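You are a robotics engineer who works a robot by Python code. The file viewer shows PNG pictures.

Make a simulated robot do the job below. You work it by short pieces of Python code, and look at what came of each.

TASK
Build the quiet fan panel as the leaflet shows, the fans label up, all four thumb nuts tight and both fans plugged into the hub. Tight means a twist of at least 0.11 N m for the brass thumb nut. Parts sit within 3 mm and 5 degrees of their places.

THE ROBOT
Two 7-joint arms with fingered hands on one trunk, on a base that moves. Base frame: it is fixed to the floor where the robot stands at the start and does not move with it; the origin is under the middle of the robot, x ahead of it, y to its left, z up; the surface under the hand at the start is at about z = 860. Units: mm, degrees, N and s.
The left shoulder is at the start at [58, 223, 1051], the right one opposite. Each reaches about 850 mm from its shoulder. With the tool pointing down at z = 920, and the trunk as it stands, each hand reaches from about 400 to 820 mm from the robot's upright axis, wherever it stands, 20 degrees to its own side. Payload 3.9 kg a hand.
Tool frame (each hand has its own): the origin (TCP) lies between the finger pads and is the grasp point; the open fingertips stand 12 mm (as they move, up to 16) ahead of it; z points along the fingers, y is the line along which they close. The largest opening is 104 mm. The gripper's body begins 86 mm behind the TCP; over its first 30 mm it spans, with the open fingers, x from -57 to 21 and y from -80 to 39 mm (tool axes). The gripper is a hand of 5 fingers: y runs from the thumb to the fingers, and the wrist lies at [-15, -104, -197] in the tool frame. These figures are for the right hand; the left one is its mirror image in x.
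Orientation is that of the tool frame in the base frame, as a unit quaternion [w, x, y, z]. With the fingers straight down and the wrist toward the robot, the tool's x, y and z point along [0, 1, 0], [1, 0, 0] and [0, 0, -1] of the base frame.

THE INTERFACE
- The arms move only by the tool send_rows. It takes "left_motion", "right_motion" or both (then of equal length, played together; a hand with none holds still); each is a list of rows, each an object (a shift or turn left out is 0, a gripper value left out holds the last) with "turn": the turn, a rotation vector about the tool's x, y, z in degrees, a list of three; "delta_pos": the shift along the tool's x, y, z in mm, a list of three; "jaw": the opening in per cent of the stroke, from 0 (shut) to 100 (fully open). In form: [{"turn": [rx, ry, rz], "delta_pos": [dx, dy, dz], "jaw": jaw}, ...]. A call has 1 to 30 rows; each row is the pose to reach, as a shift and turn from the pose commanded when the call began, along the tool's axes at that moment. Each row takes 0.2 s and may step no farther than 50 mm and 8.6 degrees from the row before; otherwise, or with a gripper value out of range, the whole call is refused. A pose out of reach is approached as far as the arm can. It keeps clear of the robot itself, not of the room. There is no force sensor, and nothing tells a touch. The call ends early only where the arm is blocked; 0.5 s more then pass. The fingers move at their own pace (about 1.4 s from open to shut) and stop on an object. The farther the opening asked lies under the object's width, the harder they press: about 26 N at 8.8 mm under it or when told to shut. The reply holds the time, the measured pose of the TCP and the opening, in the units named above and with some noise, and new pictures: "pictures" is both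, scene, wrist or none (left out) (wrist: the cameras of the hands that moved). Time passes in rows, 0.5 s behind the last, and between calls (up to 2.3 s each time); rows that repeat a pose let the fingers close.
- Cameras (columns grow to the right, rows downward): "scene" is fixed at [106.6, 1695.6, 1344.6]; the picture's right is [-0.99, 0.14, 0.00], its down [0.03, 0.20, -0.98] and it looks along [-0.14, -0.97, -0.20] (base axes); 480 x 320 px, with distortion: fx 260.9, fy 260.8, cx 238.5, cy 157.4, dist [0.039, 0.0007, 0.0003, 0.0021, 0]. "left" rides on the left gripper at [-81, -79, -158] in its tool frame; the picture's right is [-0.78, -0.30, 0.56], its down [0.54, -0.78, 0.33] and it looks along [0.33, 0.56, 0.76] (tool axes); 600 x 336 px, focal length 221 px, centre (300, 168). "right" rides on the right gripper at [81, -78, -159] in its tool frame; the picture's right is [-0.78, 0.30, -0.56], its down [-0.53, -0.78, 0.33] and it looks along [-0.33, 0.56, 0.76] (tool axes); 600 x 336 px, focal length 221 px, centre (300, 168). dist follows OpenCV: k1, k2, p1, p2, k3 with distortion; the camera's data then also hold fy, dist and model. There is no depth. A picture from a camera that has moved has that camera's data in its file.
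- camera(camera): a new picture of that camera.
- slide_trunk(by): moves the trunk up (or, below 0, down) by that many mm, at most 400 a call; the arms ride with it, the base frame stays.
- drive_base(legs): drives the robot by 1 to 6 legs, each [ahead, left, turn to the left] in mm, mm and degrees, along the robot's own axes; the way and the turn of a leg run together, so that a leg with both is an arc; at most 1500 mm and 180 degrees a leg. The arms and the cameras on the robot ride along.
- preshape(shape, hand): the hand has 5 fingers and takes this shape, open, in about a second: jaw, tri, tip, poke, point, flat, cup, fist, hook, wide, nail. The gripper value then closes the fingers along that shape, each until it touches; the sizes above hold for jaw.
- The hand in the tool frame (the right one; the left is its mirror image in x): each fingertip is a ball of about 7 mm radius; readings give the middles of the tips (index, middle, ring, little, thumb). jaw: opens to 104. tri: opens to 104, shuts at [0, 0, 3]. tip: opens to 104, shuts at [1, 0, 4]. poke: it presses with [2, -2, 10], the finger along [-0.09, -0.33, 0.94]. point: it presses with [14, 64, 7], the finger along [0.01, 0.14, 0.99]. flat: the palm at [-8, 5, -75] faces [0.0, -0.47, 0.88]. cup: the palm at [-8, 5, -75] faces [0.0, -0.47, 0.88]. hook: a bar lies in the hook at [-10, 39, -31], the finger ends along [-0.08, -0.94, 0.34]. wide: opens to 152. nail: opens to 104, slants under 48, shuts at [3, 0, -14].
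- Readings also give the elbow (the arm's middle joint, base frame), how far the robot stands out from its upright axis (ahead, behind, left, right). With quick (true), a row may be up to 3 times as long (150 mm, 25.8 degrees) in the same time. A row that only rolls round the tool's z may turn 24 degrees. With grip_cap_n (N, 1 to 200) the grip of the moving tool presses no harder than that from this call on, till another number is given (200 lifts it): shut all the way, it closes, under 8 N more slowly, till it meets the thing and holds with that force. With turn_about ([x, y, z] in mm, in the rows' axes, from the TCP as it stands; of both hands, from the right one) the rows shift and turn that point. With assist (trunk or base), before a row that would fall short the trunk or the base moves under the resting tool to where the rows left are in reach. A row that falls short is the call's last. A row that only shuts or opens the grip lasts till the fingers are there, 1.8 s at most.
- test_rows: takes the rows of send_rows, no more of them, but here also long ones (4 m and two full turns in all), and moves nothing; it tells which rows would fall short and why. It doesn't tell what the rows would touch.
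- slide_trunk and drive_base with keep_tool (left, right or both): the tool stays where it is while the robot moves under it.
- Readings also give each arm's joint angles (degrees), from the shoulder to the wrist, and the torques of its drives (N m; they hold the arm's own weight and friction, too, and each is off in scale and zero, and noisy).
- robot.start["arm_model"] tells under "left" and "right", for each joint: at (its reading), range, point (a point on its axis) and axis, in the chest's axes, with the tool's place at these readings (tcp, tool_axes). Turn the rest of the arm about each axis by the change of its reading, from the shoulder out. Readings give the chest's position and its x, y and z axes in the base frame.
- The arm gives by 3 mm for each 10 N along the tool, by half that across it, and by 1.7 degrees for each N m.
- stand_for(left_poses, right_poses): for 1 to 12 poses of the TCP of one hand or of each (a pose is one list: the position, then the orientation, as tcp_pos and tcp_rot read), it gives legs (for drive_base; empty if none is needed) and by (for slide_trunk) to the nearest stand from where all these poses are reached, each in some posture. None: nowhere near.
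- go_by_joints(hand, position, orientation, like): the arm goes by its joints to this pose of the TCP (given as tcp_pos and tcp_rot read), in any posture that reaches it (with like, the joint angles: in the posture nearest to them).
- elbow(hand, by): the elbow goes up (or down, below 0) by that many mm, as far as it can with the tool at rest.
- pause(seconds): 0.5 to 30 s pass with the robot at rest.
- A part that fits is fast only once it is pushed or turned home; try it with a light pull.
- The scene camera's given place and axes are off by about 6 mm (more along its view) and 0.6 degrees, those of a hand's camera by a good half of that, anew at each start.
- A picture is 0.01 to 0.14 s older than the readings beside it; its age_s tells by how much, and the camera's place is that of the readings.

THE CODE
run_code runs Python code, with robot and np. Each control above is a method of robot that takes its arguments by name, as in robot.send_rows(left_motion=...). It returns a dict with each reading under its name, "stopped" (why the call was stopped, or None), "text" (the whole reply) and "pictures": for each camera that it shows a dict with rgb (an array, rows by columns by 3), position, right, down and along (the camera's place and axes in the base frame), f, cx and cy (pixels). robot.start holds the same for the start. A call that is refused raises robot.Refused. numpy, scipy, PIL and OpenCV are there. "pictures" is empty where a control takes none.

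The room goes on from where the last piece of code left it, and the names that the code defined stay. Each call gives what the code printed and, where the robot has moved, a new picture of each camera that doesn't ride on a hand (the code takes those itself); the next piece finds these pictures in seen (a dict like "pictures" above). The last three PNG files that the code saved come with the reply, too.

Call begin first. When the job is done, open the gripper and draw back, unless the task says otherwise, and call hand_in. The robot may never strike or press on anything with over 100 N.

Request:
begin()

```text
The code runs in /workdir/runs/start0.
time_s: 0.0
left_tcp_pos: [500.3, 131.6, 1167.1]
left_tcp_rot: [0.0, 0.707, 0.707, -0.001]
left_finger_gap: 103.1
left_shape: jaw
left_fingertips: [[-6.2, 57.9, 3.3], [10.9, 59.0, 4.2], [28.2, 60.6, -0.6], [42.6, 56.8, -18.4], [0.2, -58.7, 1.5]]
left_joint angles: [119.7, 28.3, -56.1, 91.9, 74.5, -115.3, 55.7]
left_joint torques: [14.85, -1.28, 5.4, -2.28, -0.78, 0.34, 0.02]
left_elbow: [331.6, 364.1, 1164.1]
right_tcp_pos: [436.0, -251.9, 1135.6]
right_tcp_rot: [-0.001, 0.707, 0.707, 0.0]
right_finger_gap: 103.5
right_shape: jaw
right_fingertips: [[5.8, 58.4, 3.7], [-10.9, 59.0, 3.9], [-27.8, 59.3, -0.4], [-42.2, 56.9, -18.2], [0.1, -58.4, 2.3]]
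right_joint angles: [115.7, 51.9, -50.7, 109.8, -95.2, 115.2, -127.7]
right_joint torques: [11.1, -2.26, 4.82, -0.69, -0.62, -0.41, -0.09]
right_elbow: [260.5, -470.8, 1119.4]
trunk travel left (down, up): [-175.0, 216.0]
robot x, y, heading: [2.5, 1.2, 0.1]
stands out: [577.0, 424.0, 442.0, 551.0]
chest position: [20.2, -1.8, 1056.2]
chest axes: [[0.9857, 0.0001, -0.1684], [0.0, 1.0, 0.0007], [0.1684, -0.0006, 0.9857]]
at 0 s; pictures: scene
```

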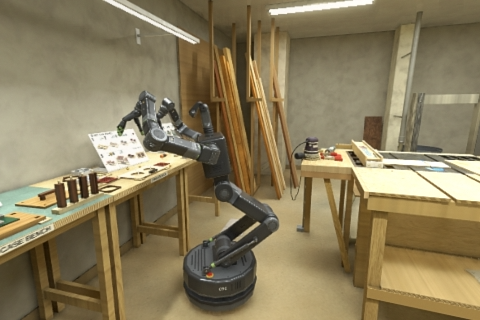

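```python
from PIL import Image
import json
print({k:v for k,v in robot.start.items() if k not in('pictures','text')})
def save(p,name,scale=2):
    im=Image.fromarray(p['rgb'])
    im=im.resize((im.width*scale,im.height*scale),Image.LANCZOS)
    im.save(name)
for c in ['left','right','scene']:
    r=robot.camera(camera=c)
    p=r['pictures'][c]
    print({k:v for k,v in p.items() if k!='rgb'})
    save(p,c+'.png',2 if c!='scene' else 3)
```

```text
{'stopped': None, 'time_s': 0.0, 'left_tcp_pos': [500.3, 131.6, 1167.1], 'left_tcp_rot': [0.0, 0.707, 0.707, -0.001], 'left_finger_gap': 103.1, 'left_shape': 'jaw', 'left_fingertips': [[-6.2, 57.9, 3.3], [10.9, 59.0, 4.2], [28.2, 60.6, -0.6], [42.6, 56.8, -18.4], [0.2, -58.7, 1.5]], 'left_joint angles': [119.7, 28.3, -56.1, 91.9, 74.5, -115.3, 55.7], 'left_joint torques': [14.85, -1.28, 5.4, -2.28, -0.78, 0.34, 0.02], 'left_elbow': [331.6, 364.1, 1164.1], 'right_tcp_pos': [436.0, -251.9, 1135.6], 'right_tcp_rot': [-0.001, 0.707, 0.707, 0.0], 'right_finger_gap': 103.5, 'right_shape': 'jaw', 'right_fingertips': [[5.8, 58.4, 3.7], [-10.9, 59.0, 3.9], [-27.8, 59.3, -0.4], [-42.2, 56.9, -18.2], [0.1, -58.4, 2.3]], 'right_joint angles': [115.7, 51.9, -50.7, 109.8, -95.2, 115.2, -127.7], 'right_joint torques': [11.1, -2.26, 4.82, -0.69, -0.62, -0.41, -0.09], 'right_elbow': [260.5, -470.8, 1119.4], 'trunk travel left (down, up)': [-175.0, 216.0], 'robot x, y, heading': [2.5, 1.2, 0.1], 'stands out': [577.0, 424.0, 442.0, 551.0], 'chest position': [20.2, -1.8, 1056.2], 'chest axes': [[0.9857, 0.0001, -0.1684], [0.0, 1.0, 0.0007], [0.1684, -0.0006, 0.9857]], 'arm_model': {'left': {'at': [119.73, 28.29, -56.15, 91.91, 74.48, -115.27, 55.66], 'range': [[-66.0, 170.0], [-23.0, 147.0], [-147.0, 147.0], [2.0, 144.0], [-164.0, 164.0], [-115.0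, 115.0], [-172.0, 172.0]], 'point': [[37.9, 154.2, 0.3], [37.9, 223.7, 0.2], [113.0, 270.3, 43.3], [289.5, 364.4, 157.3], [308.5, 301.2, 230.8], [316.5, 147.8, 367.4], [356.5, 147.7, 329.7]], 'axis': [[-0.0001, -1.0, 0.0006], [-0.4976, 0.0006, 0.8674], [-0.7639, -0.4741, -0.4378], [0.6422, -0.491, -0.5887], [-0.0387, 0.7462, -0.6645], [-0.5659, -0.5645, -0.601], [-0.7283, 0.0005, 0.6853]], 'slides': [False, False, False, False, False, False, False], 'tcp': [452.8, 132.6, 190.7], 'tool_axes': [[0.0001, 1.0, -0.0006], [0.9856, 0.0, 0.1692], [0.1692, -0.0007, -0.9856]]}, 'right': {'at': [115.65, 51.9, -50.68, 109.81, -95.15, 115.24, -127.67], 'range': [[-66.0, 170.0], [-23.0, 147.0], [-147.0, 147.0], [2.0, 144.0], [-164.0, 164.0], [-115.0, 115.0], [-172.0, 172.0]], 'point': [[37.9, -152.8, 0.5], [37.9, -222.4, 0.5], [92.5, -299.7, 26.9], [225.4, -470.6, 105.3], [244.3, -412.8, 183.2], [258.3, -265.5, 326.0], [298.4, -265.5, 288.3]], 'axis': [[-0.0001, -1.0, 0.0006], [0.4346, -0.0006, -0.9006], [0.5557, -0.7868, 0.2687], [-0.7854, -0.3907, 0.4802], [0.0683, 0.7163, 0.6945], [-0.5423, 0.611, -0.5768], [0.7283, -0.0005, -0.6852]], 'slides': [False, False, False, False, False, False, False], 'tcp': [394.7, -250.6, 149.3], 'tool_axes': [[0.0001, 1.0, -0.0005], [0.9856, 0.0, 0.1693], [0.1693, -0.0005, -0.9856]]}}}
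{'position': array([ 422.3,   49. , 1325.7]), 'right': array([-0.2974, -0.7747, -0.558 ]), 'down': array([-0.777 ,  0.536 , -0.3301]), 'along': array([ 0.5549,  0.3354, -0.7614]), 'f': 221.3, 'cx': 300.0, 'cy': 168.0, 'age_s': 0.042}
{'position': array([ 358.5, -170. , 1294.9]), 'right': array([ 0.2958, -0.7768,  0.5561]), 'down': array([-0.7768, -0.5344, -0.3334]), 'along': array([ 0.556 , -0.3333, -0.7613]), 'f': 221.3, 'cx': 300.0, 'cy': 168.0, 'age_s': 0.032}
{'position': array([ 106.6, 1695.6, 1344.6]), 'right': array([-0.9901,  0.1401,  0.    ]), 'down': array([ 0.0284,  0.2005, -0.9793]), 'along': array([-0.1372, -0.9696, -0.2025]), 'f': 260.9, 'cx': 238.5, 'cy': 157.4, 'fy': 260.8, 'dist': array([0.039 , 0.0007, 0.0003, 0.0021, 0.    ]), 'model': 'radial', 'age_s': 0.069}
at 0 s; pictures: left.png, right.png, scene.png
```

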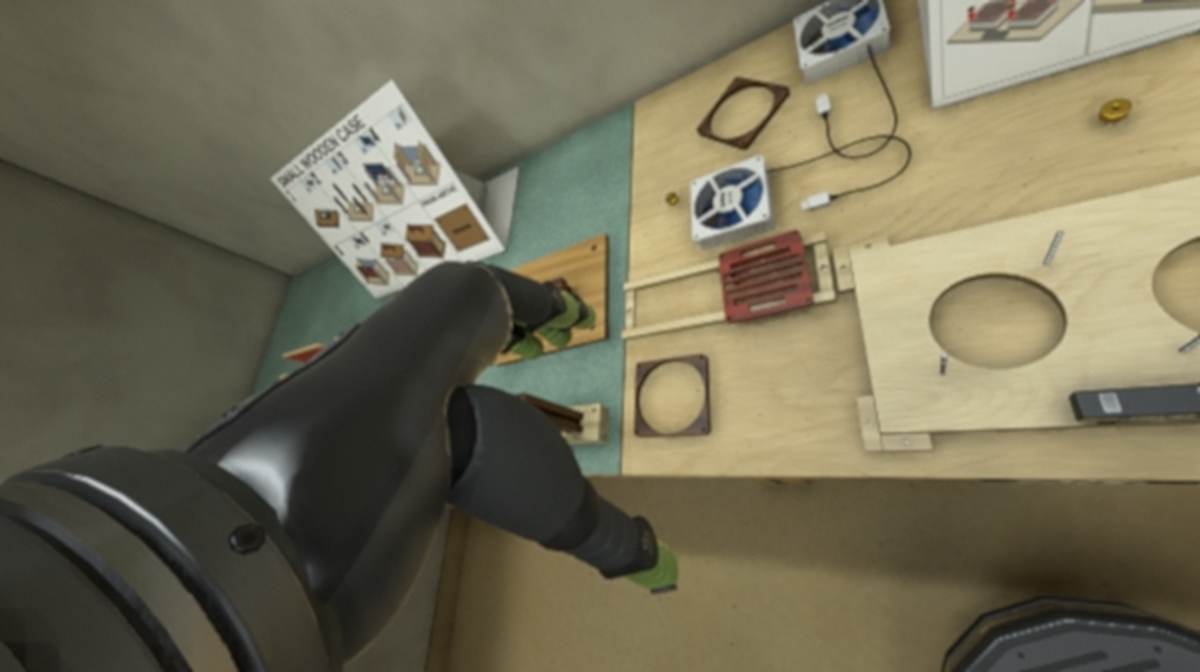

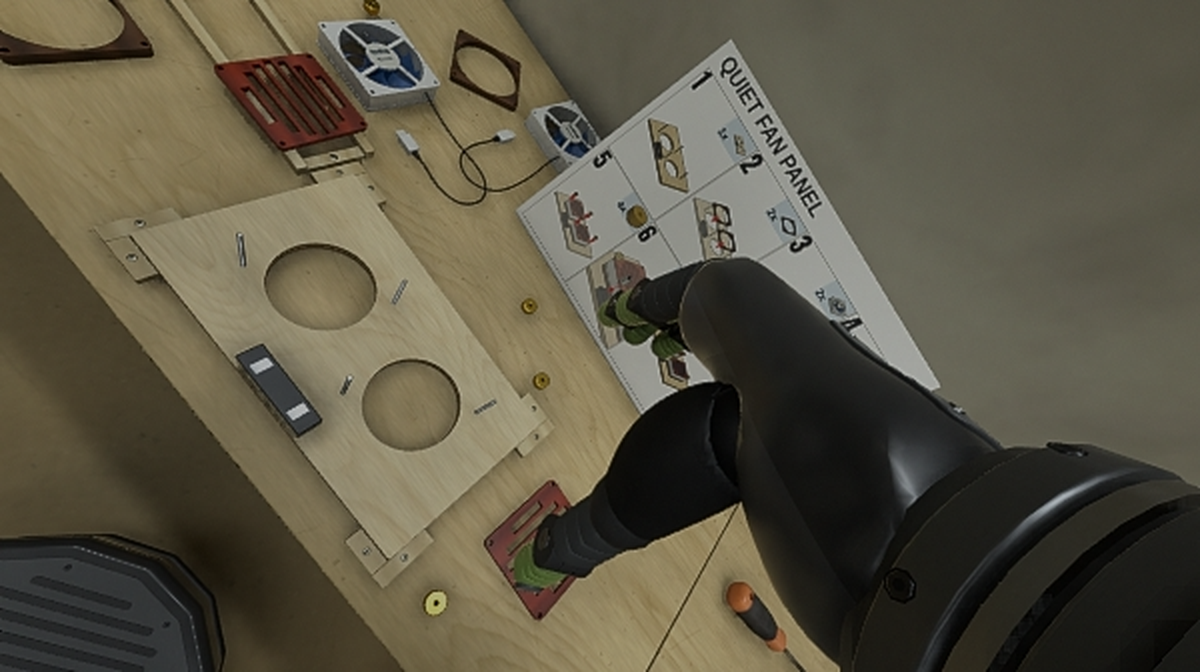

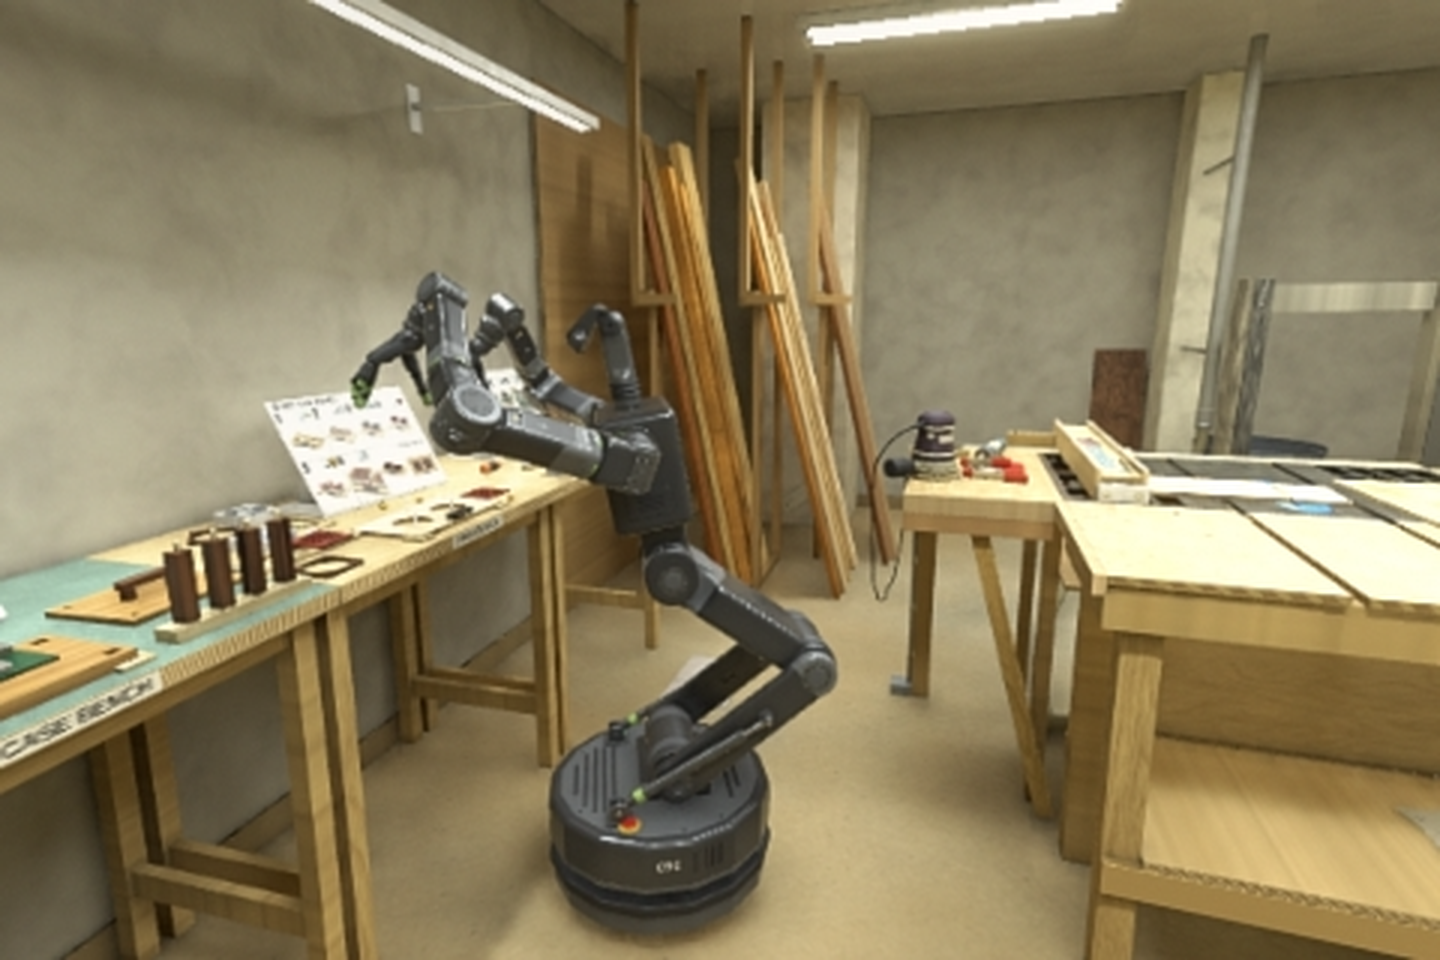

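```python
import cv2, time
from scipy.spatial.transform import Rotation as Rot, Slerp
from PIL import ImageDraw
np.set_printoptions(precision=2,suppress=True,linewidth=150)
def q2R(q): return Rot.from_quat([q[1],q[2],q[3],q[0]]).as_matrix()
def R2q(R):
    q=Rot.from_matrix(R).as_quat(); return [float(q[3]),float(q[0]),float(q[1]),float(q[2])]
def Rz(a): return Rot.from_euler('z',a,degrees=True).as_matrix()
def Ry(a): return Rot.from_euler('y',a,degrees=True).as_matrix()
def Rx(a): return Rot.from_euler('x',a,degrees=True).as_matrix()
RD=np.array([[0,1,0],[1,0,0],[0,0,-1.]]).T
def proj(p,X):
    X=np.asarray(X,float); d=X-p['position']
    z=d@p['along']; 
    return np.stack([p['cx']+p['f']*(d@p['right'])/z,p['cy']+p['f']*(d@p['down'])/z],-1)
def ray(p,u,v):
    d=p['along']+p['right']*(u-p['cx'])/p['f']+p['down']*(v-p['cy'])/p['f']
    return d/np.linalg.norm(d)
def hit(p,u,v,z):
    d=ray(p,u,v); return p['position']+d*(z-p['position'][2])/d[2]
def tri(obs):
    A=np.zeros((3,3));b=np.zeros(3)
    for p,u,v in obs:
        d=ray(p,u,v);M=np.eye(3)-np.outer(d,d);A+=M;b+=M@p['position']
    X=np.linalg.solve(A,b)
    return X,[proj(p,X)-np.array([u,v]) for p,u,v in obs]
def ortho(p,z,xr,yr,s=1.0,grid=50,name=None,marks=None):
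    # picture: up = +x, left = +y ; s px per mm
    H=int((xr[1]-xr[0])*s);W=int((yr[1]-yr[0])*s)
    xs=xr[1]-(np.arange(H)+.5)/s; ys=yr[1]-(np.arange(W)+.5)/s
    X=np.stack(list(np.meshgrid(xs,ys,indexing='ij'))+[np.full((H,W),float(z))],-1)
    uv=proj(p,X).astype(np.float32)
    bad=((X-p['position'])@p['along'])<=1
    uv[bad]=-100
    im=cv2.remap(p['rgb'],uv[...,0]-0.5,uv[...,1]-0.5,cv2.INTER_CUBIC)
    im=Image.fromarray(im); d=ImageDraw.Draw(im,'RGBA')
    if grid:
        for x in range(int(np.ceil(xr[0]/grid))*grid,int(xr[1])+1,grid):
            r=(xr[1]-x)*s; d.line([(0,r),(W,r)],fill=(0,255,255,60)); d.text((2,r-11),str(x),fill=(255,0,255,255))
        for y in range(int(np.ceil(yr[0]/grid))*grid,int(yr[1])+1,grid):
            c=(yr[1]-y)*s; d.line([(c,0),(c,H)],fill=(0,255,255,60)); d.text((c+2,2),str(y),fill=(255,0,255,255))
    for m in (marks or []):
        c=(yr[1]-m[1])*s;r=(xr[1]-m[0])*s
        d.line([(c-6,r),(c+6,r)],fill=(255,0,0,255));d.line([(c,r-6),(c,r+6)],fill=(255,0,0,255))
    if name: im.save(name)
    return im
def cam(c):
    r=robot.camera(camera=c); upd(r); return r['pictures'][c]
LAST={}
def upd(r):
    for k,v in r.items():
        if k not in('pictures',): LAST[k]=v
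    return r
upd(robot.start)
pl=cam('left');pr=cam('right')
ortho(pl,860,(300,1000),(-600,700),1.0,name='ol.png')
ortho(pr,860,(300,1000),(-700,600),1.0,name='or.png')
print(LAST['text'])
```

```text
taken
at 0 s; pictures: ol.png, or.png
```

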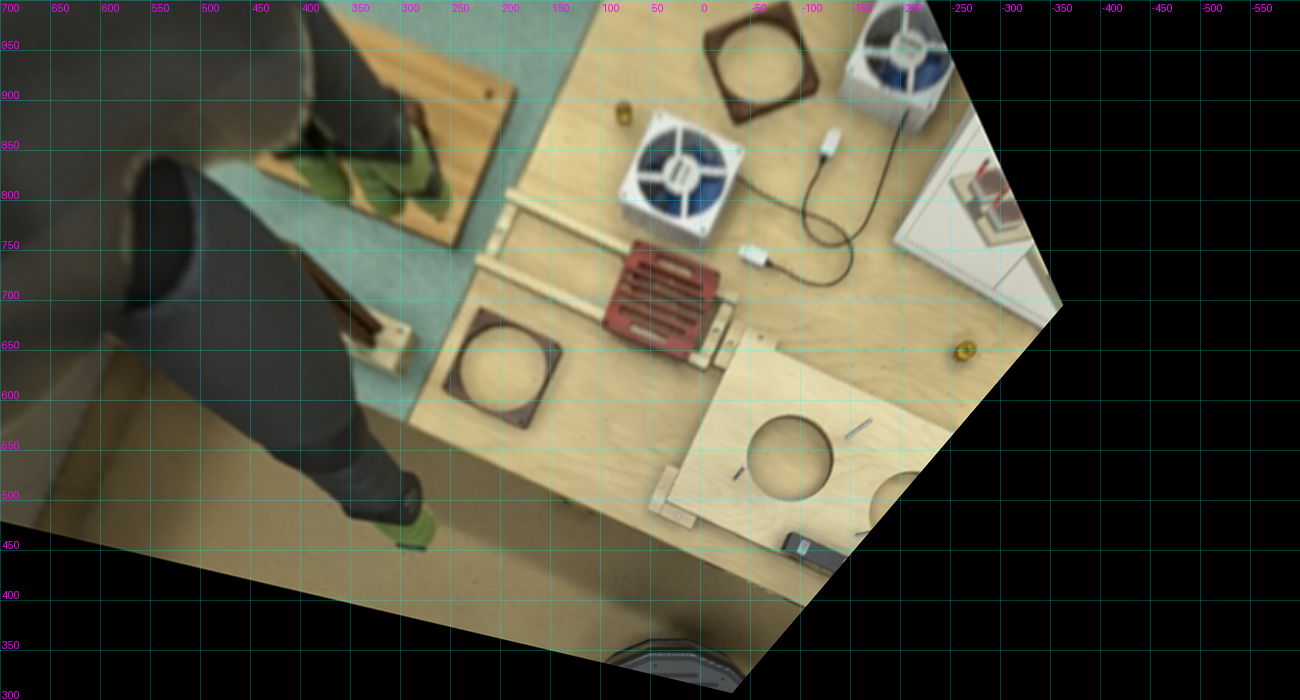

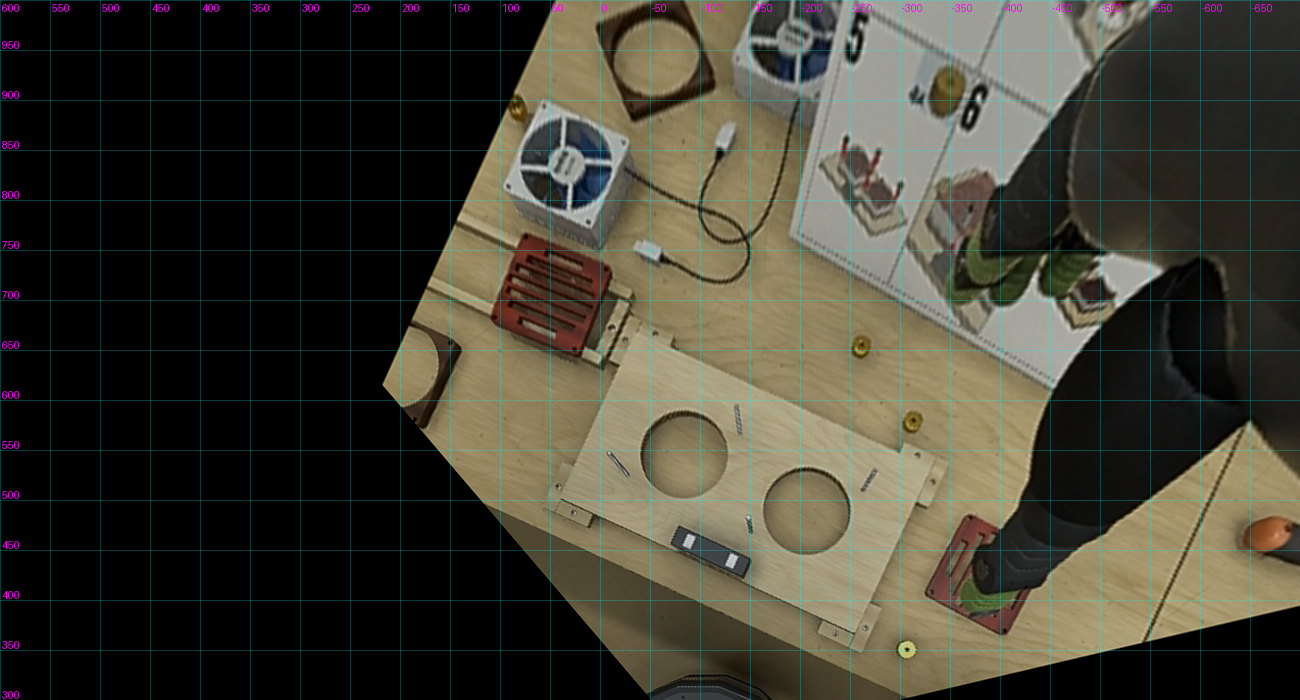

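```python
CMD={}
def meas(h): return np.array(LAST[h+'_tcp_pos'],float),q2R(LAST[h+'_tcp_rot'])
def sync(h=None):
    for k in ([h] if h else ['left','right']): CMD[k]=meas(k)
sync()
def mkrows(h,wps,step=40,astep=8,start=None):
    # wps: list of (pos,R,jaw); returns absolute poses
    p0,R0=start or CMD[h]; out=[]
    for (p,R,j) in wps:
        p=p0 if p is None else np.array(p,float); R=R0 if R is None else R
        rv=Rot.from_matrix(R0.T@R).as_rotvec()
        n=max(1,int(np.ceil(max(np.linalg.norm(p-p0)/step,np.degrees(np.linalg.norm(rv))/astep)-1e-6)))
        for i in range(1,n+1):
            t=i/n; out.append((p0+(p-p0)*t,R0@Rot.from_rotvec(rv*t).as_matrix(),j))
        p0,R0=p,R
    return out
def rel(h,poses):
    p0,R0=CMD[h]; rows=[]
    for p,R,j in poses:
        r={'delta_pos':[float(x) for x in R0.T@(p-p0)],'turn':[float(x) for x in Rot.from_matrix(R0.T@R).as_rotvec(degrees=True)]}
        if j is not None: r['jaw']=float(j)
        rows.append(r)
    return rows
def err(h):
    p,R=meas(h);pc,Rc=CMD[h]
    return p-pc,Rot.from_matrix(R@Rc.T).as_rotvec(degrees=True)
def st(h):
    p,R=meas(h);e,a=err(h)
    print(h,'t',LAST['time_s'],'pos',p,'err',e,'aerr',a,'gap',LAST[h+'_finger_gap'],'q',LAST[h+'_joint angles'])
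def play(h,poses,verbose=True,**kw):
    i=0
    while i<len(poses):
        ch=poses[i:i+20]
        r=robot.send_rows(**{h+'_motion':rel(h,ch)},**kw); upd(r)
        CMD[h]=(ch[-1][0].copy(),ch[-1][1].copy()); i+=20
        if r['stopped'] or 'short' in r['text']:
            print('STOPPED',r['stopped'],'|',r['text'][:400]); st(h); sync(h); return False
    if verbose: st(h)
    return True
def mv(h,p=None,R=None,jaw=None,step=40,astep=8,**kw):
    return play(h,mkrows(h,[(p,R,jaw)],step,astep),**kw)
def test(h,wps):
    poses=mkrows(h,wps,150,25)
    r=robot.test_rows(**{h+'_motion':rel(h,poses[:30])}); return r['text']
CAMT={}
for h,p in (('left',pl),('right',pr)):
    tp,tR=meas(h)
    CAMT[h]=(tR.T@(p['position']-tp),tR.T@np.stack([p['right'],p['down'],p['along']],1))
print(CAMT)
# leaflet corners from the right picture + scene
ps=cam('scene')
for a,b in [((517/2,210/2),(324/3,520/3)),((731/2,41/2),(265/3,403/3)),((940/2,388/2),(398/3,386/3))]:
    print(tri([(pr,*a),(ps,*b)]))
```

```text
{'left': (array([ -82.82,  -78.22, -158.37]), array([[-0.77,  0.54,  0.34],
       [-0.3 , -0.78,  0.56],
       [ 0.56,  0.33,  0.76]])), 'right': (array([  82.13,  -77.73, -159.07]), array([[-0.78, -0.53, -0.33],
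       [ 0.3 , -0.78,  0.56],
       [-0.56,  0.33,  0.76]]))}
(array([ 765.69, -189.85,  862.25]), [array([ 0.29, -0.53]), array([0.19, 0.14])])
(array([ 894.83, -265.23, 1127.11]), [array([ 1.86, -2.29]), array([0.32, 0.66])])
(array([ 681.55, -627.5 , 1128.83]), [array([ 3.07, -2.4 ]), array([0.55, 0.71])])
at 0 s; pictures: none, as the robot has not moved
```

```python
from scipy.optimize import least_squares
AM=robot.start['arm_model']
def chest(): return np.array(LAST['chest position'],float),np.array(LAST['chest axes'],float).T
def rodr(a,t):
    K=np.array([[0,-a[2],a[1]],[a[2],0,-a[0]],[-a[1],a[0],0]]); return np.eye(3)+np.sin(t)*K+(1-np.cos(t))*K@K
def fk(h,q,ch=None,full=False):
    m=AM[h]; R=np.eye(3); t=np.zeros(3); pts=[];axs=[]
    for i in range(7):
        a=np.array(m['axis'][i]);a/=np.linalg.norm(a); c=np.array(m['point'][i])
        pts.append(R@c+t);axs.append(R@a)
        Ri=rodr(a,np.radians(q[i]-m['at'][i]))
        t=R@(c-Ri@c)+t; R=R@Ri
    p=R@np.array(m['tcp'])+t; Rt=R@np.array(m['tool_axes']).T
    cp,cR=ch or chest()
    if full: return cR@p+cp,cR@Rt,[cR@x+cp for x in pts],[cR@x for x in axs]
    return cR@p+cp,cR@Rt
def ik(h,p,R,q0=None,ch=None,iters=80,margin=2):
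    q=np.array(q0 if q0 is not None else LAST[h+'_joint angles'],float)
    rg=np.array(AM[h]['range']); lo=rg[:,0]+margin;hi=rg[:,1]-margin; mid=(lo+hi)/2
    q=np.clip(q,lo,hi)
    for it in range(iters):
        pp,RR,pts,axs=fk(h,q,ch,True)
        e=np.r_[p-pp,200*Rot.from_matrix(R@RR.T).as_rotvec()]
        if np.linalg.norm(e)<0.3 and it>8: break
        J=np.array([np.r_[np.cross(a,pp-c),200*a] for a,c in zip(axs,pts)]).T
        g=-((q-mid)/(hi-lo)*2)**5*0.1
        free=np.ones(7)
        for k in range(3):
            Jf=J*free; Ji=Jf.T@np.linalg.inv(Jf@Jf.T+100*np.eye(6))
            dq=Ji@e+(np.eye(7)-Ji@Jf)@(g*free)*(it<iters-30)
            b=((q<=lo)&(dq<0))|((q>=hi)&(dq>0))
            if not (b&(free>0)).any(): break
            free[b]=0
        dq=np.degrees(dq*free); dq*=min(1,15/max(1e-9,abs(dq).max()))
        q=np.clip(q+dq,lo,hi)
    pp,RR=fk(h,q,ch); e=np.r_[p-pp,200*Rot.from_matrix(R@RR.T).as_rotvec()]
    return q,np.linalg.norm(e)
def look(h,cpos,target,uv=(300,168),roll=0):
    # tool pose with the camera at cpos, target seen at pixel uv
    d=np.array(target,float)-cpos; d/=np.linalg.norm(d)
    c=np.array([(uv[0]-300)/221.3,(uv[1]-168)/221.3,1]);c/=np.linalg.norm(c)
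    def fr(z,dn):
        y=dn-z*(dn@z);y/=np.linalg.norm(y);return np.stack([np.cross(y,z),y,z],1)
    dn=np.array([-0.3,0.1,-1.])
    Rc=fr(d,dn)@Rz(roll)@fr(c,np.array([0,1.,0])).T
    Rt=Rc@CAMT[h][1].T
    u,s,vt=np.linalg.svd(Rt);Rt=u@vt
    return np.array(cpos)-Rt@CAMT[h][0],Rt
print(fk('right',LAST['right_joint angles']))
LC=np.array([724,-409,995.]);LN=np.array([-0.754,0.435,0.49])
for roll in range(-90,91,30):
    p,R=look('right',LC+LN*250,LC,(170,140),roll)
    q,e=ik('right',p,R)
    print(roll,p,R[:,2],R[:,1],q,round(e,1),'clear',[round((p+R@np.array(t)-LC)@LN) for t in LAST['right_fingertips']])
```

```text
(array([ 434.57, -252.46, 1137.08]), array([[ 0.,  1.,  0.],
       [ 1., -0., -0.],
       [ 0.,  0., -1.]]))
-90 [ 674.91 -436.67 1124.2 ] [ 0.43 -0.75 -0.5 ] [0.9  0.36 0.22] [ 135.54   53.45 -113.21   88.29 -136.92   59.1  -168.5 ] 0.1 clear [60, 62, 69, 88, 110]
-60 [ 637.63 -464.53 1091.56] [ 0.39 -0.62 -0.68] [ 0.86 -0.01  0.5 ] [ 107.34   62.12  -76.53   96.91 -152.15   74.65 -148.62] 0.1 clear [60, 62, 69, 88, 110]
-30 [ 605.62 -467.19 1044.67] [ 0.42 -0.43 -0.8 ] [ 0.68 -0.44  0.59] [  98.77   66.43  -72.05  105.11 -156.45   84.06 -115.69] 0.1 clear [60, 62, 69, 88, 110]
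0 [ 587.45 -443.95  996.09] [ 0.52 -0.22 -0.82] [ 0.39 -0.79  0.47] [  92.38   66.38  -71.01  110.77 -156.51   93.88  -81.3 ] 0.1 clear [60, 62, 69, 88, 110]
30 [ 588.   -401.03  958.83] [ 0.67 -0.06 -0.74] [ 0.09 -0.98  0.16] [  87.89   61.34  -70.22  112.29 -153.36  101.77  -47.38] 0.1 clear [60, 62, 69, 88, 110]
60 [ 607.11 -349.94  942.88] [ 0.82  0.01 -0.58] [-0.16 -0.96 -0.24] [  83.75   52.57  -65.88  109.17 -150.12  105.96  -16.88] 0.1 clear [60, 62, 69, 88, 110]
90 [ 639.67 -304.35  952.51] [ 0.92 -0.03 -0.38] [-0.28 -0.72 -0.63] [  82.29   42.99  -60.44  102.42 -148.36  105.58    9.67] 0.2 clear [60, 62, 69, 88, 110]
at 0 s; pictures: none, as the robot has not moved
```

```python
p,R=look('right',LC+LN*260,LC,(170,140),-30)
print(test('right',[(p,R,None)]))
mv('right',p,R)
a=cam('right');save(a,'a.png')
def rect(p,O,U,V,s=2,name=None):
    w=int(np.linalg.norm(U)*s);hh=int(np.linalg.norm(V)*s)
    ii,jj=np.meshgrid((np.arange(hh)+.5)/hh,(np.arange(w)+.5)/w,indexing='ij')
    X=O+jj[...,None]*U+ii[...,None]*V
    uv=proj(p,X).astype(np.float32)
    im=Image.fromarray(cv2.remap(p['rgb'],uv[...,0]-.5,uv[...,1]-.5,cv2.INTER_CUBIC))
    if name: im.save(name)
    return im
LO=np.array([894.83,-265.23,1127.11]);LU=np.array([681.55,-627.5,1128.83])-LO;LV=np.array([765.69,-189.85,862.25])-LO
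rect(a,LO-0.03*LU-0.03*LV,LU*1.06,LV*1.06,3,'b.png')
```

```text
every row is in reach
right fingertips at the last pose, as now bent (base frame): [[642.0, -484.0, 1083.0], [633.0, -499.0, 1084.0], [621.0, -510.0, 1089.0], [602.0, -513.0, 1105.0], [559.0, -438.0, 1015.0]]
right t 2.6 pos [ 598.4 -462.1 1051.2] err [0.32 0.74 1.63] aerr [-0.3   0.21  0.06] gap 103.7 q [100.0, 67.1, -74.9, 107.0, -156.1, 84.9, -114.3]
at 3 s; pictures: scene, a.png, b.png
```

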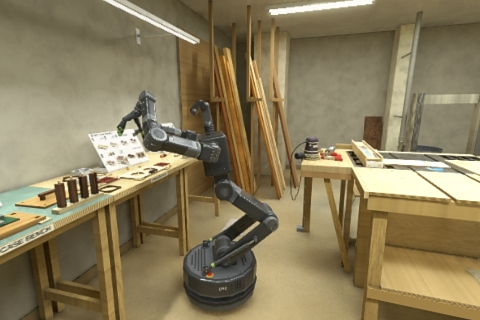

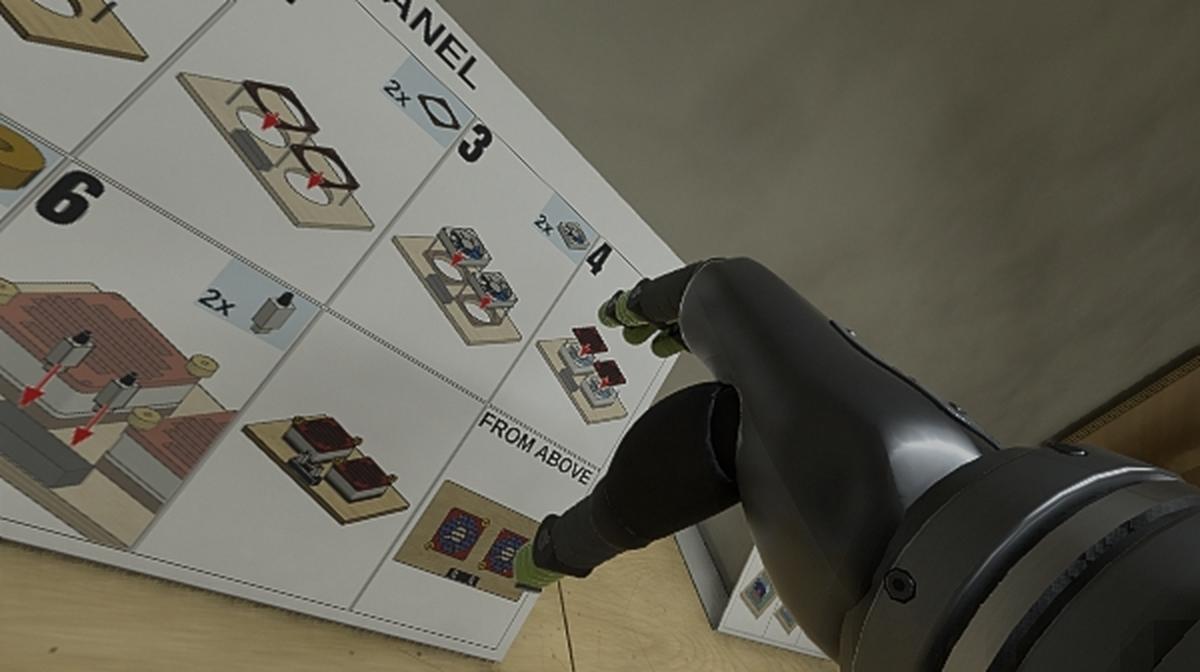

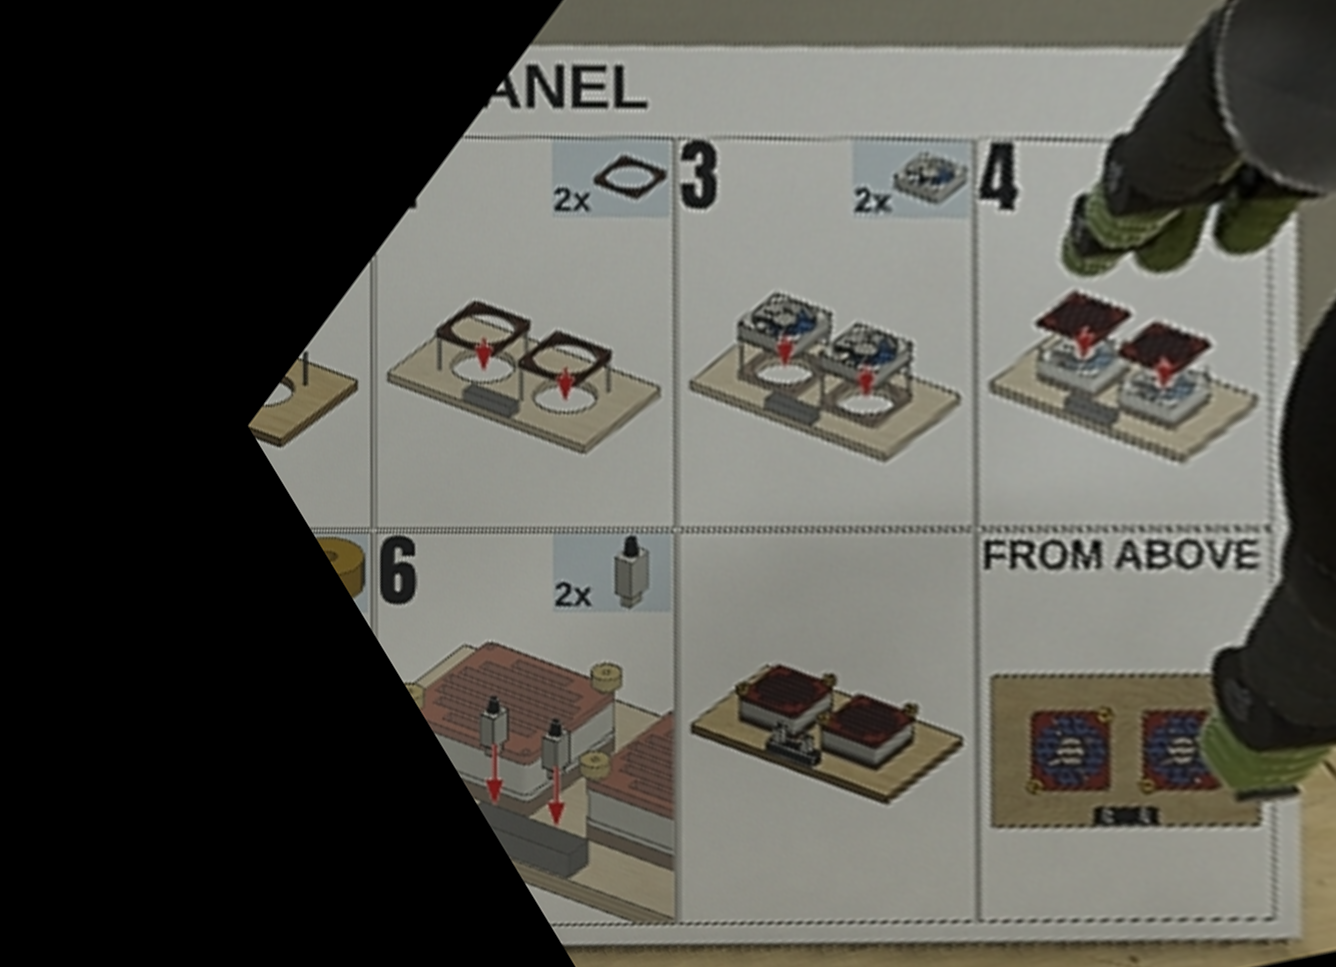

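```python
T=LO+0.80*LU+0.55*LV
p,R=look('right',T+LN*225,T,(130,160),-30)
print('clear',[round((p+R@np.array(t)-LC)@LN) for t in LAST['right_fingertips']],test('right',[(p,R,None)]))
mv('right',p,R)
a=cam('right')
rect(a,LO+0.48*LU+0.05*LV,LU*.54,LV*.9,4.5,'a.png')
T=LO+0.30*LU+0.55*LV
p,R=look('right',T+LN*235,T,(150,160),-30)
print('clear',[round((p+R@np.array(t)-LC)@LN) for t in LAST['right_fingertips']],test('right',[(p,R,None)]))
mv('right',p,R)
a=cam('right')
rect(a,LO-0.02*LU-0.0*LV,LU*.54,LV*1,4,'b.png')
```

```text
clear [53, 57, 64, 85, 89] every row is in reach
right fingertips at the last pose, as now bent (base frame): [[591.0, -612.0, 1083.0], [581.0, -626.0, 1085.0], [568.0, -636.0, 1090.0], [548.0, -637.0, 1104.0], [517.0, -569.0, 1003.0]]
right t 4.0 pos [ 551.  -592.3 1043.6] err [-0.56 -0.35 -0.46] aerr [0.03 0.23 0.12] gap 103.7 q [94.0, 85.1, -74.7, 106.6, -163.2, 66.0, -112.3]
clear [53, 55, 62, 82, 92] every row is in reach
right fingertips at the last pose, as now bent (base frame): [[698.0, -421.0, 1078.0], [688.0, -435.0, 1080.0], [676.0, -447.0, 1084.0], [656.0, -449.0, 1098.0], [621.0, -378.0, 1001.0]]
right t 5.6 pos [ 656.9 -400.7 1041.1] err [-0.12  0.74  0.95] aerr [-0.08 -0.05  0.06] gap 103.7 q [103.5, 53.9, -87.5, 99.3, -164.9, 86.3, -102.7]
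at 6 s; pictures: scene, a.png, b.png
```

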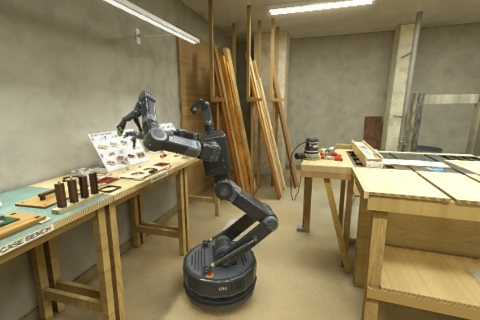

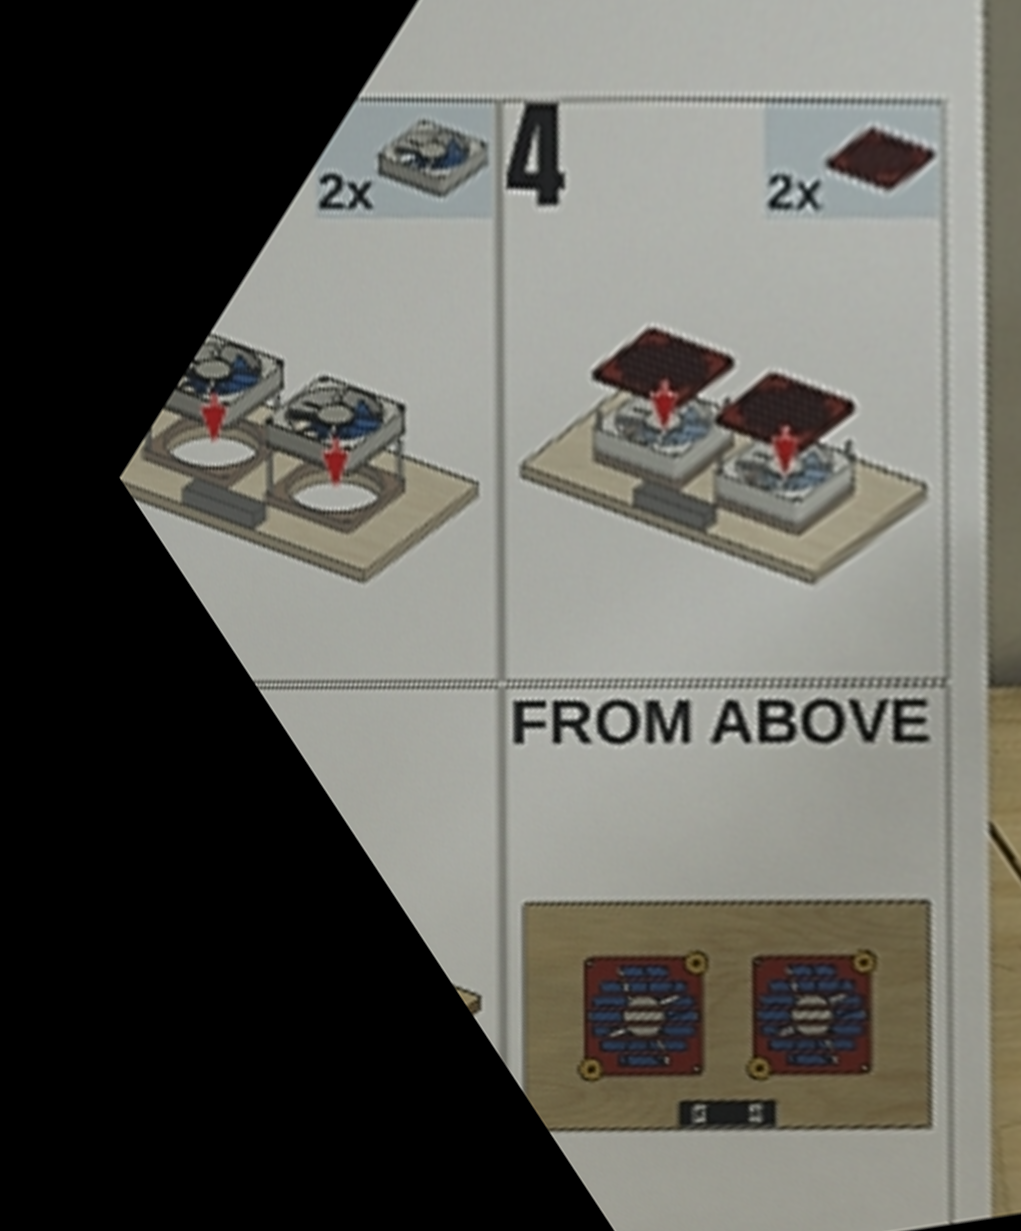

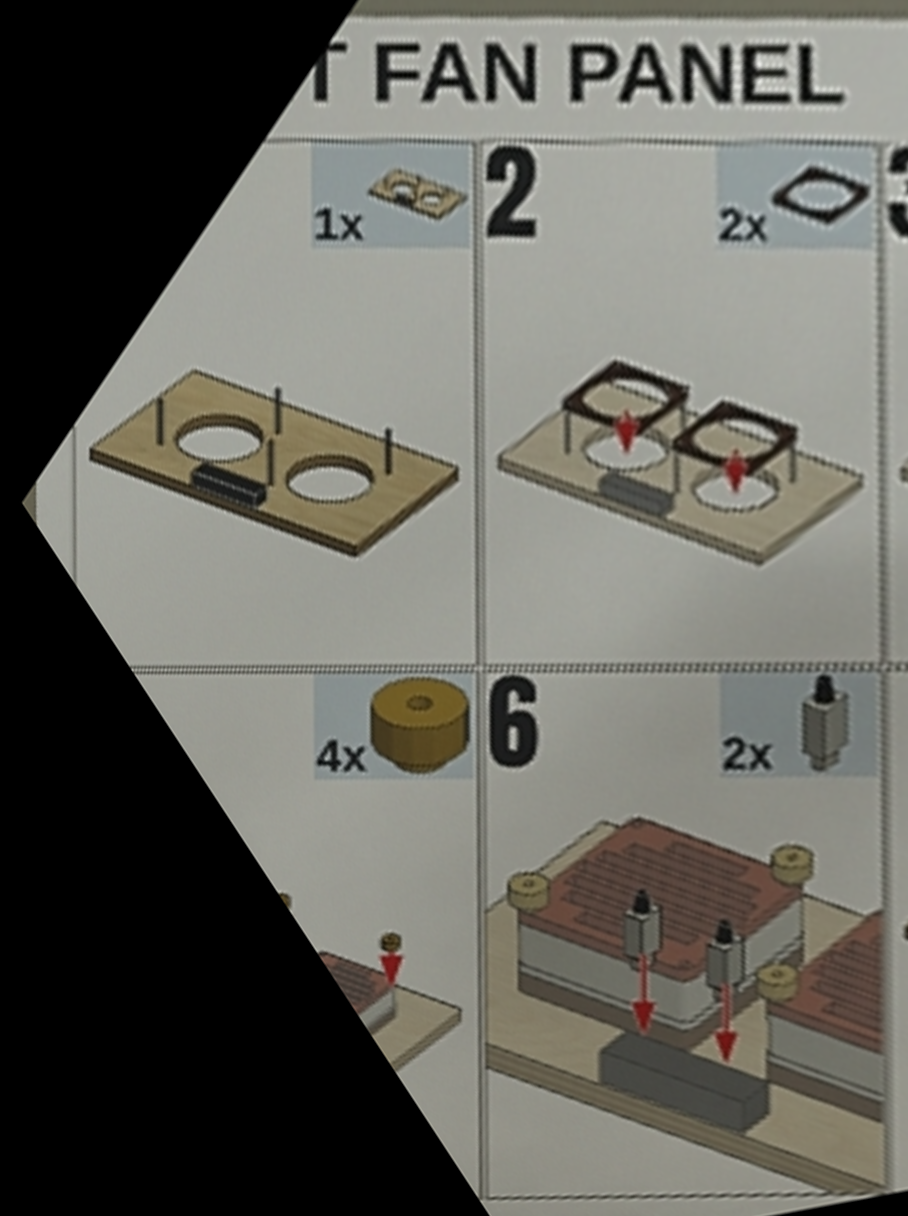

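```python
mv('right',[480,-260,1135],RD)
r=upd(robot.drive_base(legs=[[0,0,-25]]));print(r['text'])
sync()
TH=-25.0
RB=Rz(TH)
def B(u,v,z): return RB@np.array([u,v,z],float)
def toB(p): return RB.T@np.array(p,float)
def camB(p):
    q=dict(p)
    for k in('position','right','down','along'): q[k]=RB.T@p[k]
    return q
print(toB(meas('right')[0]),toB(meas('left')[0]))
```

```text
right t 7.6 pos [ 480.2 -259.2 1136.1] err [0.2 0.8 1.1] aerr [0.16 0.   0.24] gap 103.7 q [123.0, 54.4, -69.7, 103.6, -94.7, 101.3, -132.7]
time_s: 9.3
left_tcp_pos: [508.8, -93.8, 1167.0]
left_tcp_rot: [-0.001, 0.844, 0.537, 0.001]
left_finger_gap: 103.1
left_shape: jaw
left_fingertips: [[-6.2, 57.9, 3.3], [10.9, 59.0, 4.2], [28.2, 60.6, -0.6], [42.6, 56.8, -18.4], [0.2, -58.7, 1.5]]
left_joint angles: [115.8, 28.6, -55.4, 93.5, 72.7, -114.8, 55.8]
left_joint torques: [14.94, -2.23, 5.55, -1.74, -0.77, 0.4, 0.03]
left_elbow: [453.3, 191.9, 1167.8]
right_tcp_pos: [325.5, -438.9, 1136.3]
right_tcp_rot: [-0.001, 0.844, 0.537, 0.001]
right_finger_gap: 103.7
right_shape: jaw
right_fingertips: [[5.8, 58.4, 3.7], [-10.9, 59.0, 3.9], [-27.8, 59.3, -0.4], [-42.2, 56.9, -18.2], [0.1, -58.4, 2.3]]
right_joint angles: [123.0, 54.4, -69.7, 103.6, -94.8, 101.2, -132.6]
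right_joint torques: [11.69, -2.86, 5.9, -0.94, -0.52, -0.31, -0.14]
right_elbow: [10.4, -533.1, 1160.8]
trunk travel left (down, up): [-189.0, 202.0]
robot x, y, heading: [-3.1, 0.4, -25.2]
stands out: [577.0, 418.0, 444.0, 554.0]
chest position: [12.0, -5.7, 1071.6]
chest axes: [[0.8951, -0.4206, -0.1481], [0.4254, 0.905, 0.0003], [0.1339, -0.0633, 0.989]]
[ 480.49 -260.22 1136.3 ] [ 500.77  130.02 1167.  ]
at 9 s; pictures: scene
```

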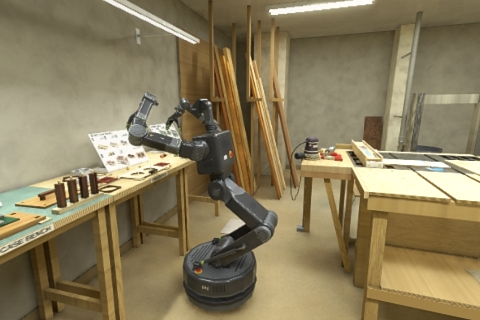

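```python
def meas(h): return RB.T@np.array(LAST[h+'_tcp_pos'],float),RB.T@q2R(LAST[h+'_tcp_rot'])
def chest(): return RB.T@np.array(LAST['chest position'],float),RB.T@np.array(LAST['chest axes'],float).T
PICS=[]
def cam(c):
    r=robot.camera(camera=c); upd(r); p=camB(r['pictures'][c]); p['cam']=c
    if c!='scene': p['tool']=meas(c)
    PICS.append(p); p['id']=len(PICS)-1
    return p
def drive(legs,**kw):
    r=upd(robot.drive_base(legs=legs,**kw)); sync(); print('base',r['stopped'],r['robot x, y, heading'],toB(list(r['robot x, y, heading'][:2])+[0]))
def TD(yaw=0,pitch=0,roll=0): return Rz(yaw)@Ry(-pitch)@Rx(roll)@RD
sync()
drive([[0,90,0]])
mv('left',[520,480,1150],TD(0))
mv('right',[520,-100,1060],TD(0))
a=cam('right');save(a,'a.png')
ortho(a,860,(380,800),(-300,350),2,name='b.png')
b=cam('left');save(b,'c.png')
```

```text
base None [37.2, 84.3, -25.1] [-1.91 92.12  0.  ]
left t 13.6 pos [ 517.72  481.73 1150.9 ] err [-2.28  1.73  0.9 ] aerr [ 0.06  0.1  -0.07] gap 103.6 q [117.8, 60.5, -64.0, 85.1, 80.6, -100.0, 21.8]
right t 15.3 pos [ 520.2   -98.81 1060.  ] err [0.2  1.19 0.  ] aerr [ 0.1  -0.06 -0.07] gap 103.7 q [112.9, 46.8, -73.9, 106.7, -104.6, 93.7, -122.7]
at 15 s; pictures: scene, a.png, b.png, c.png
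```

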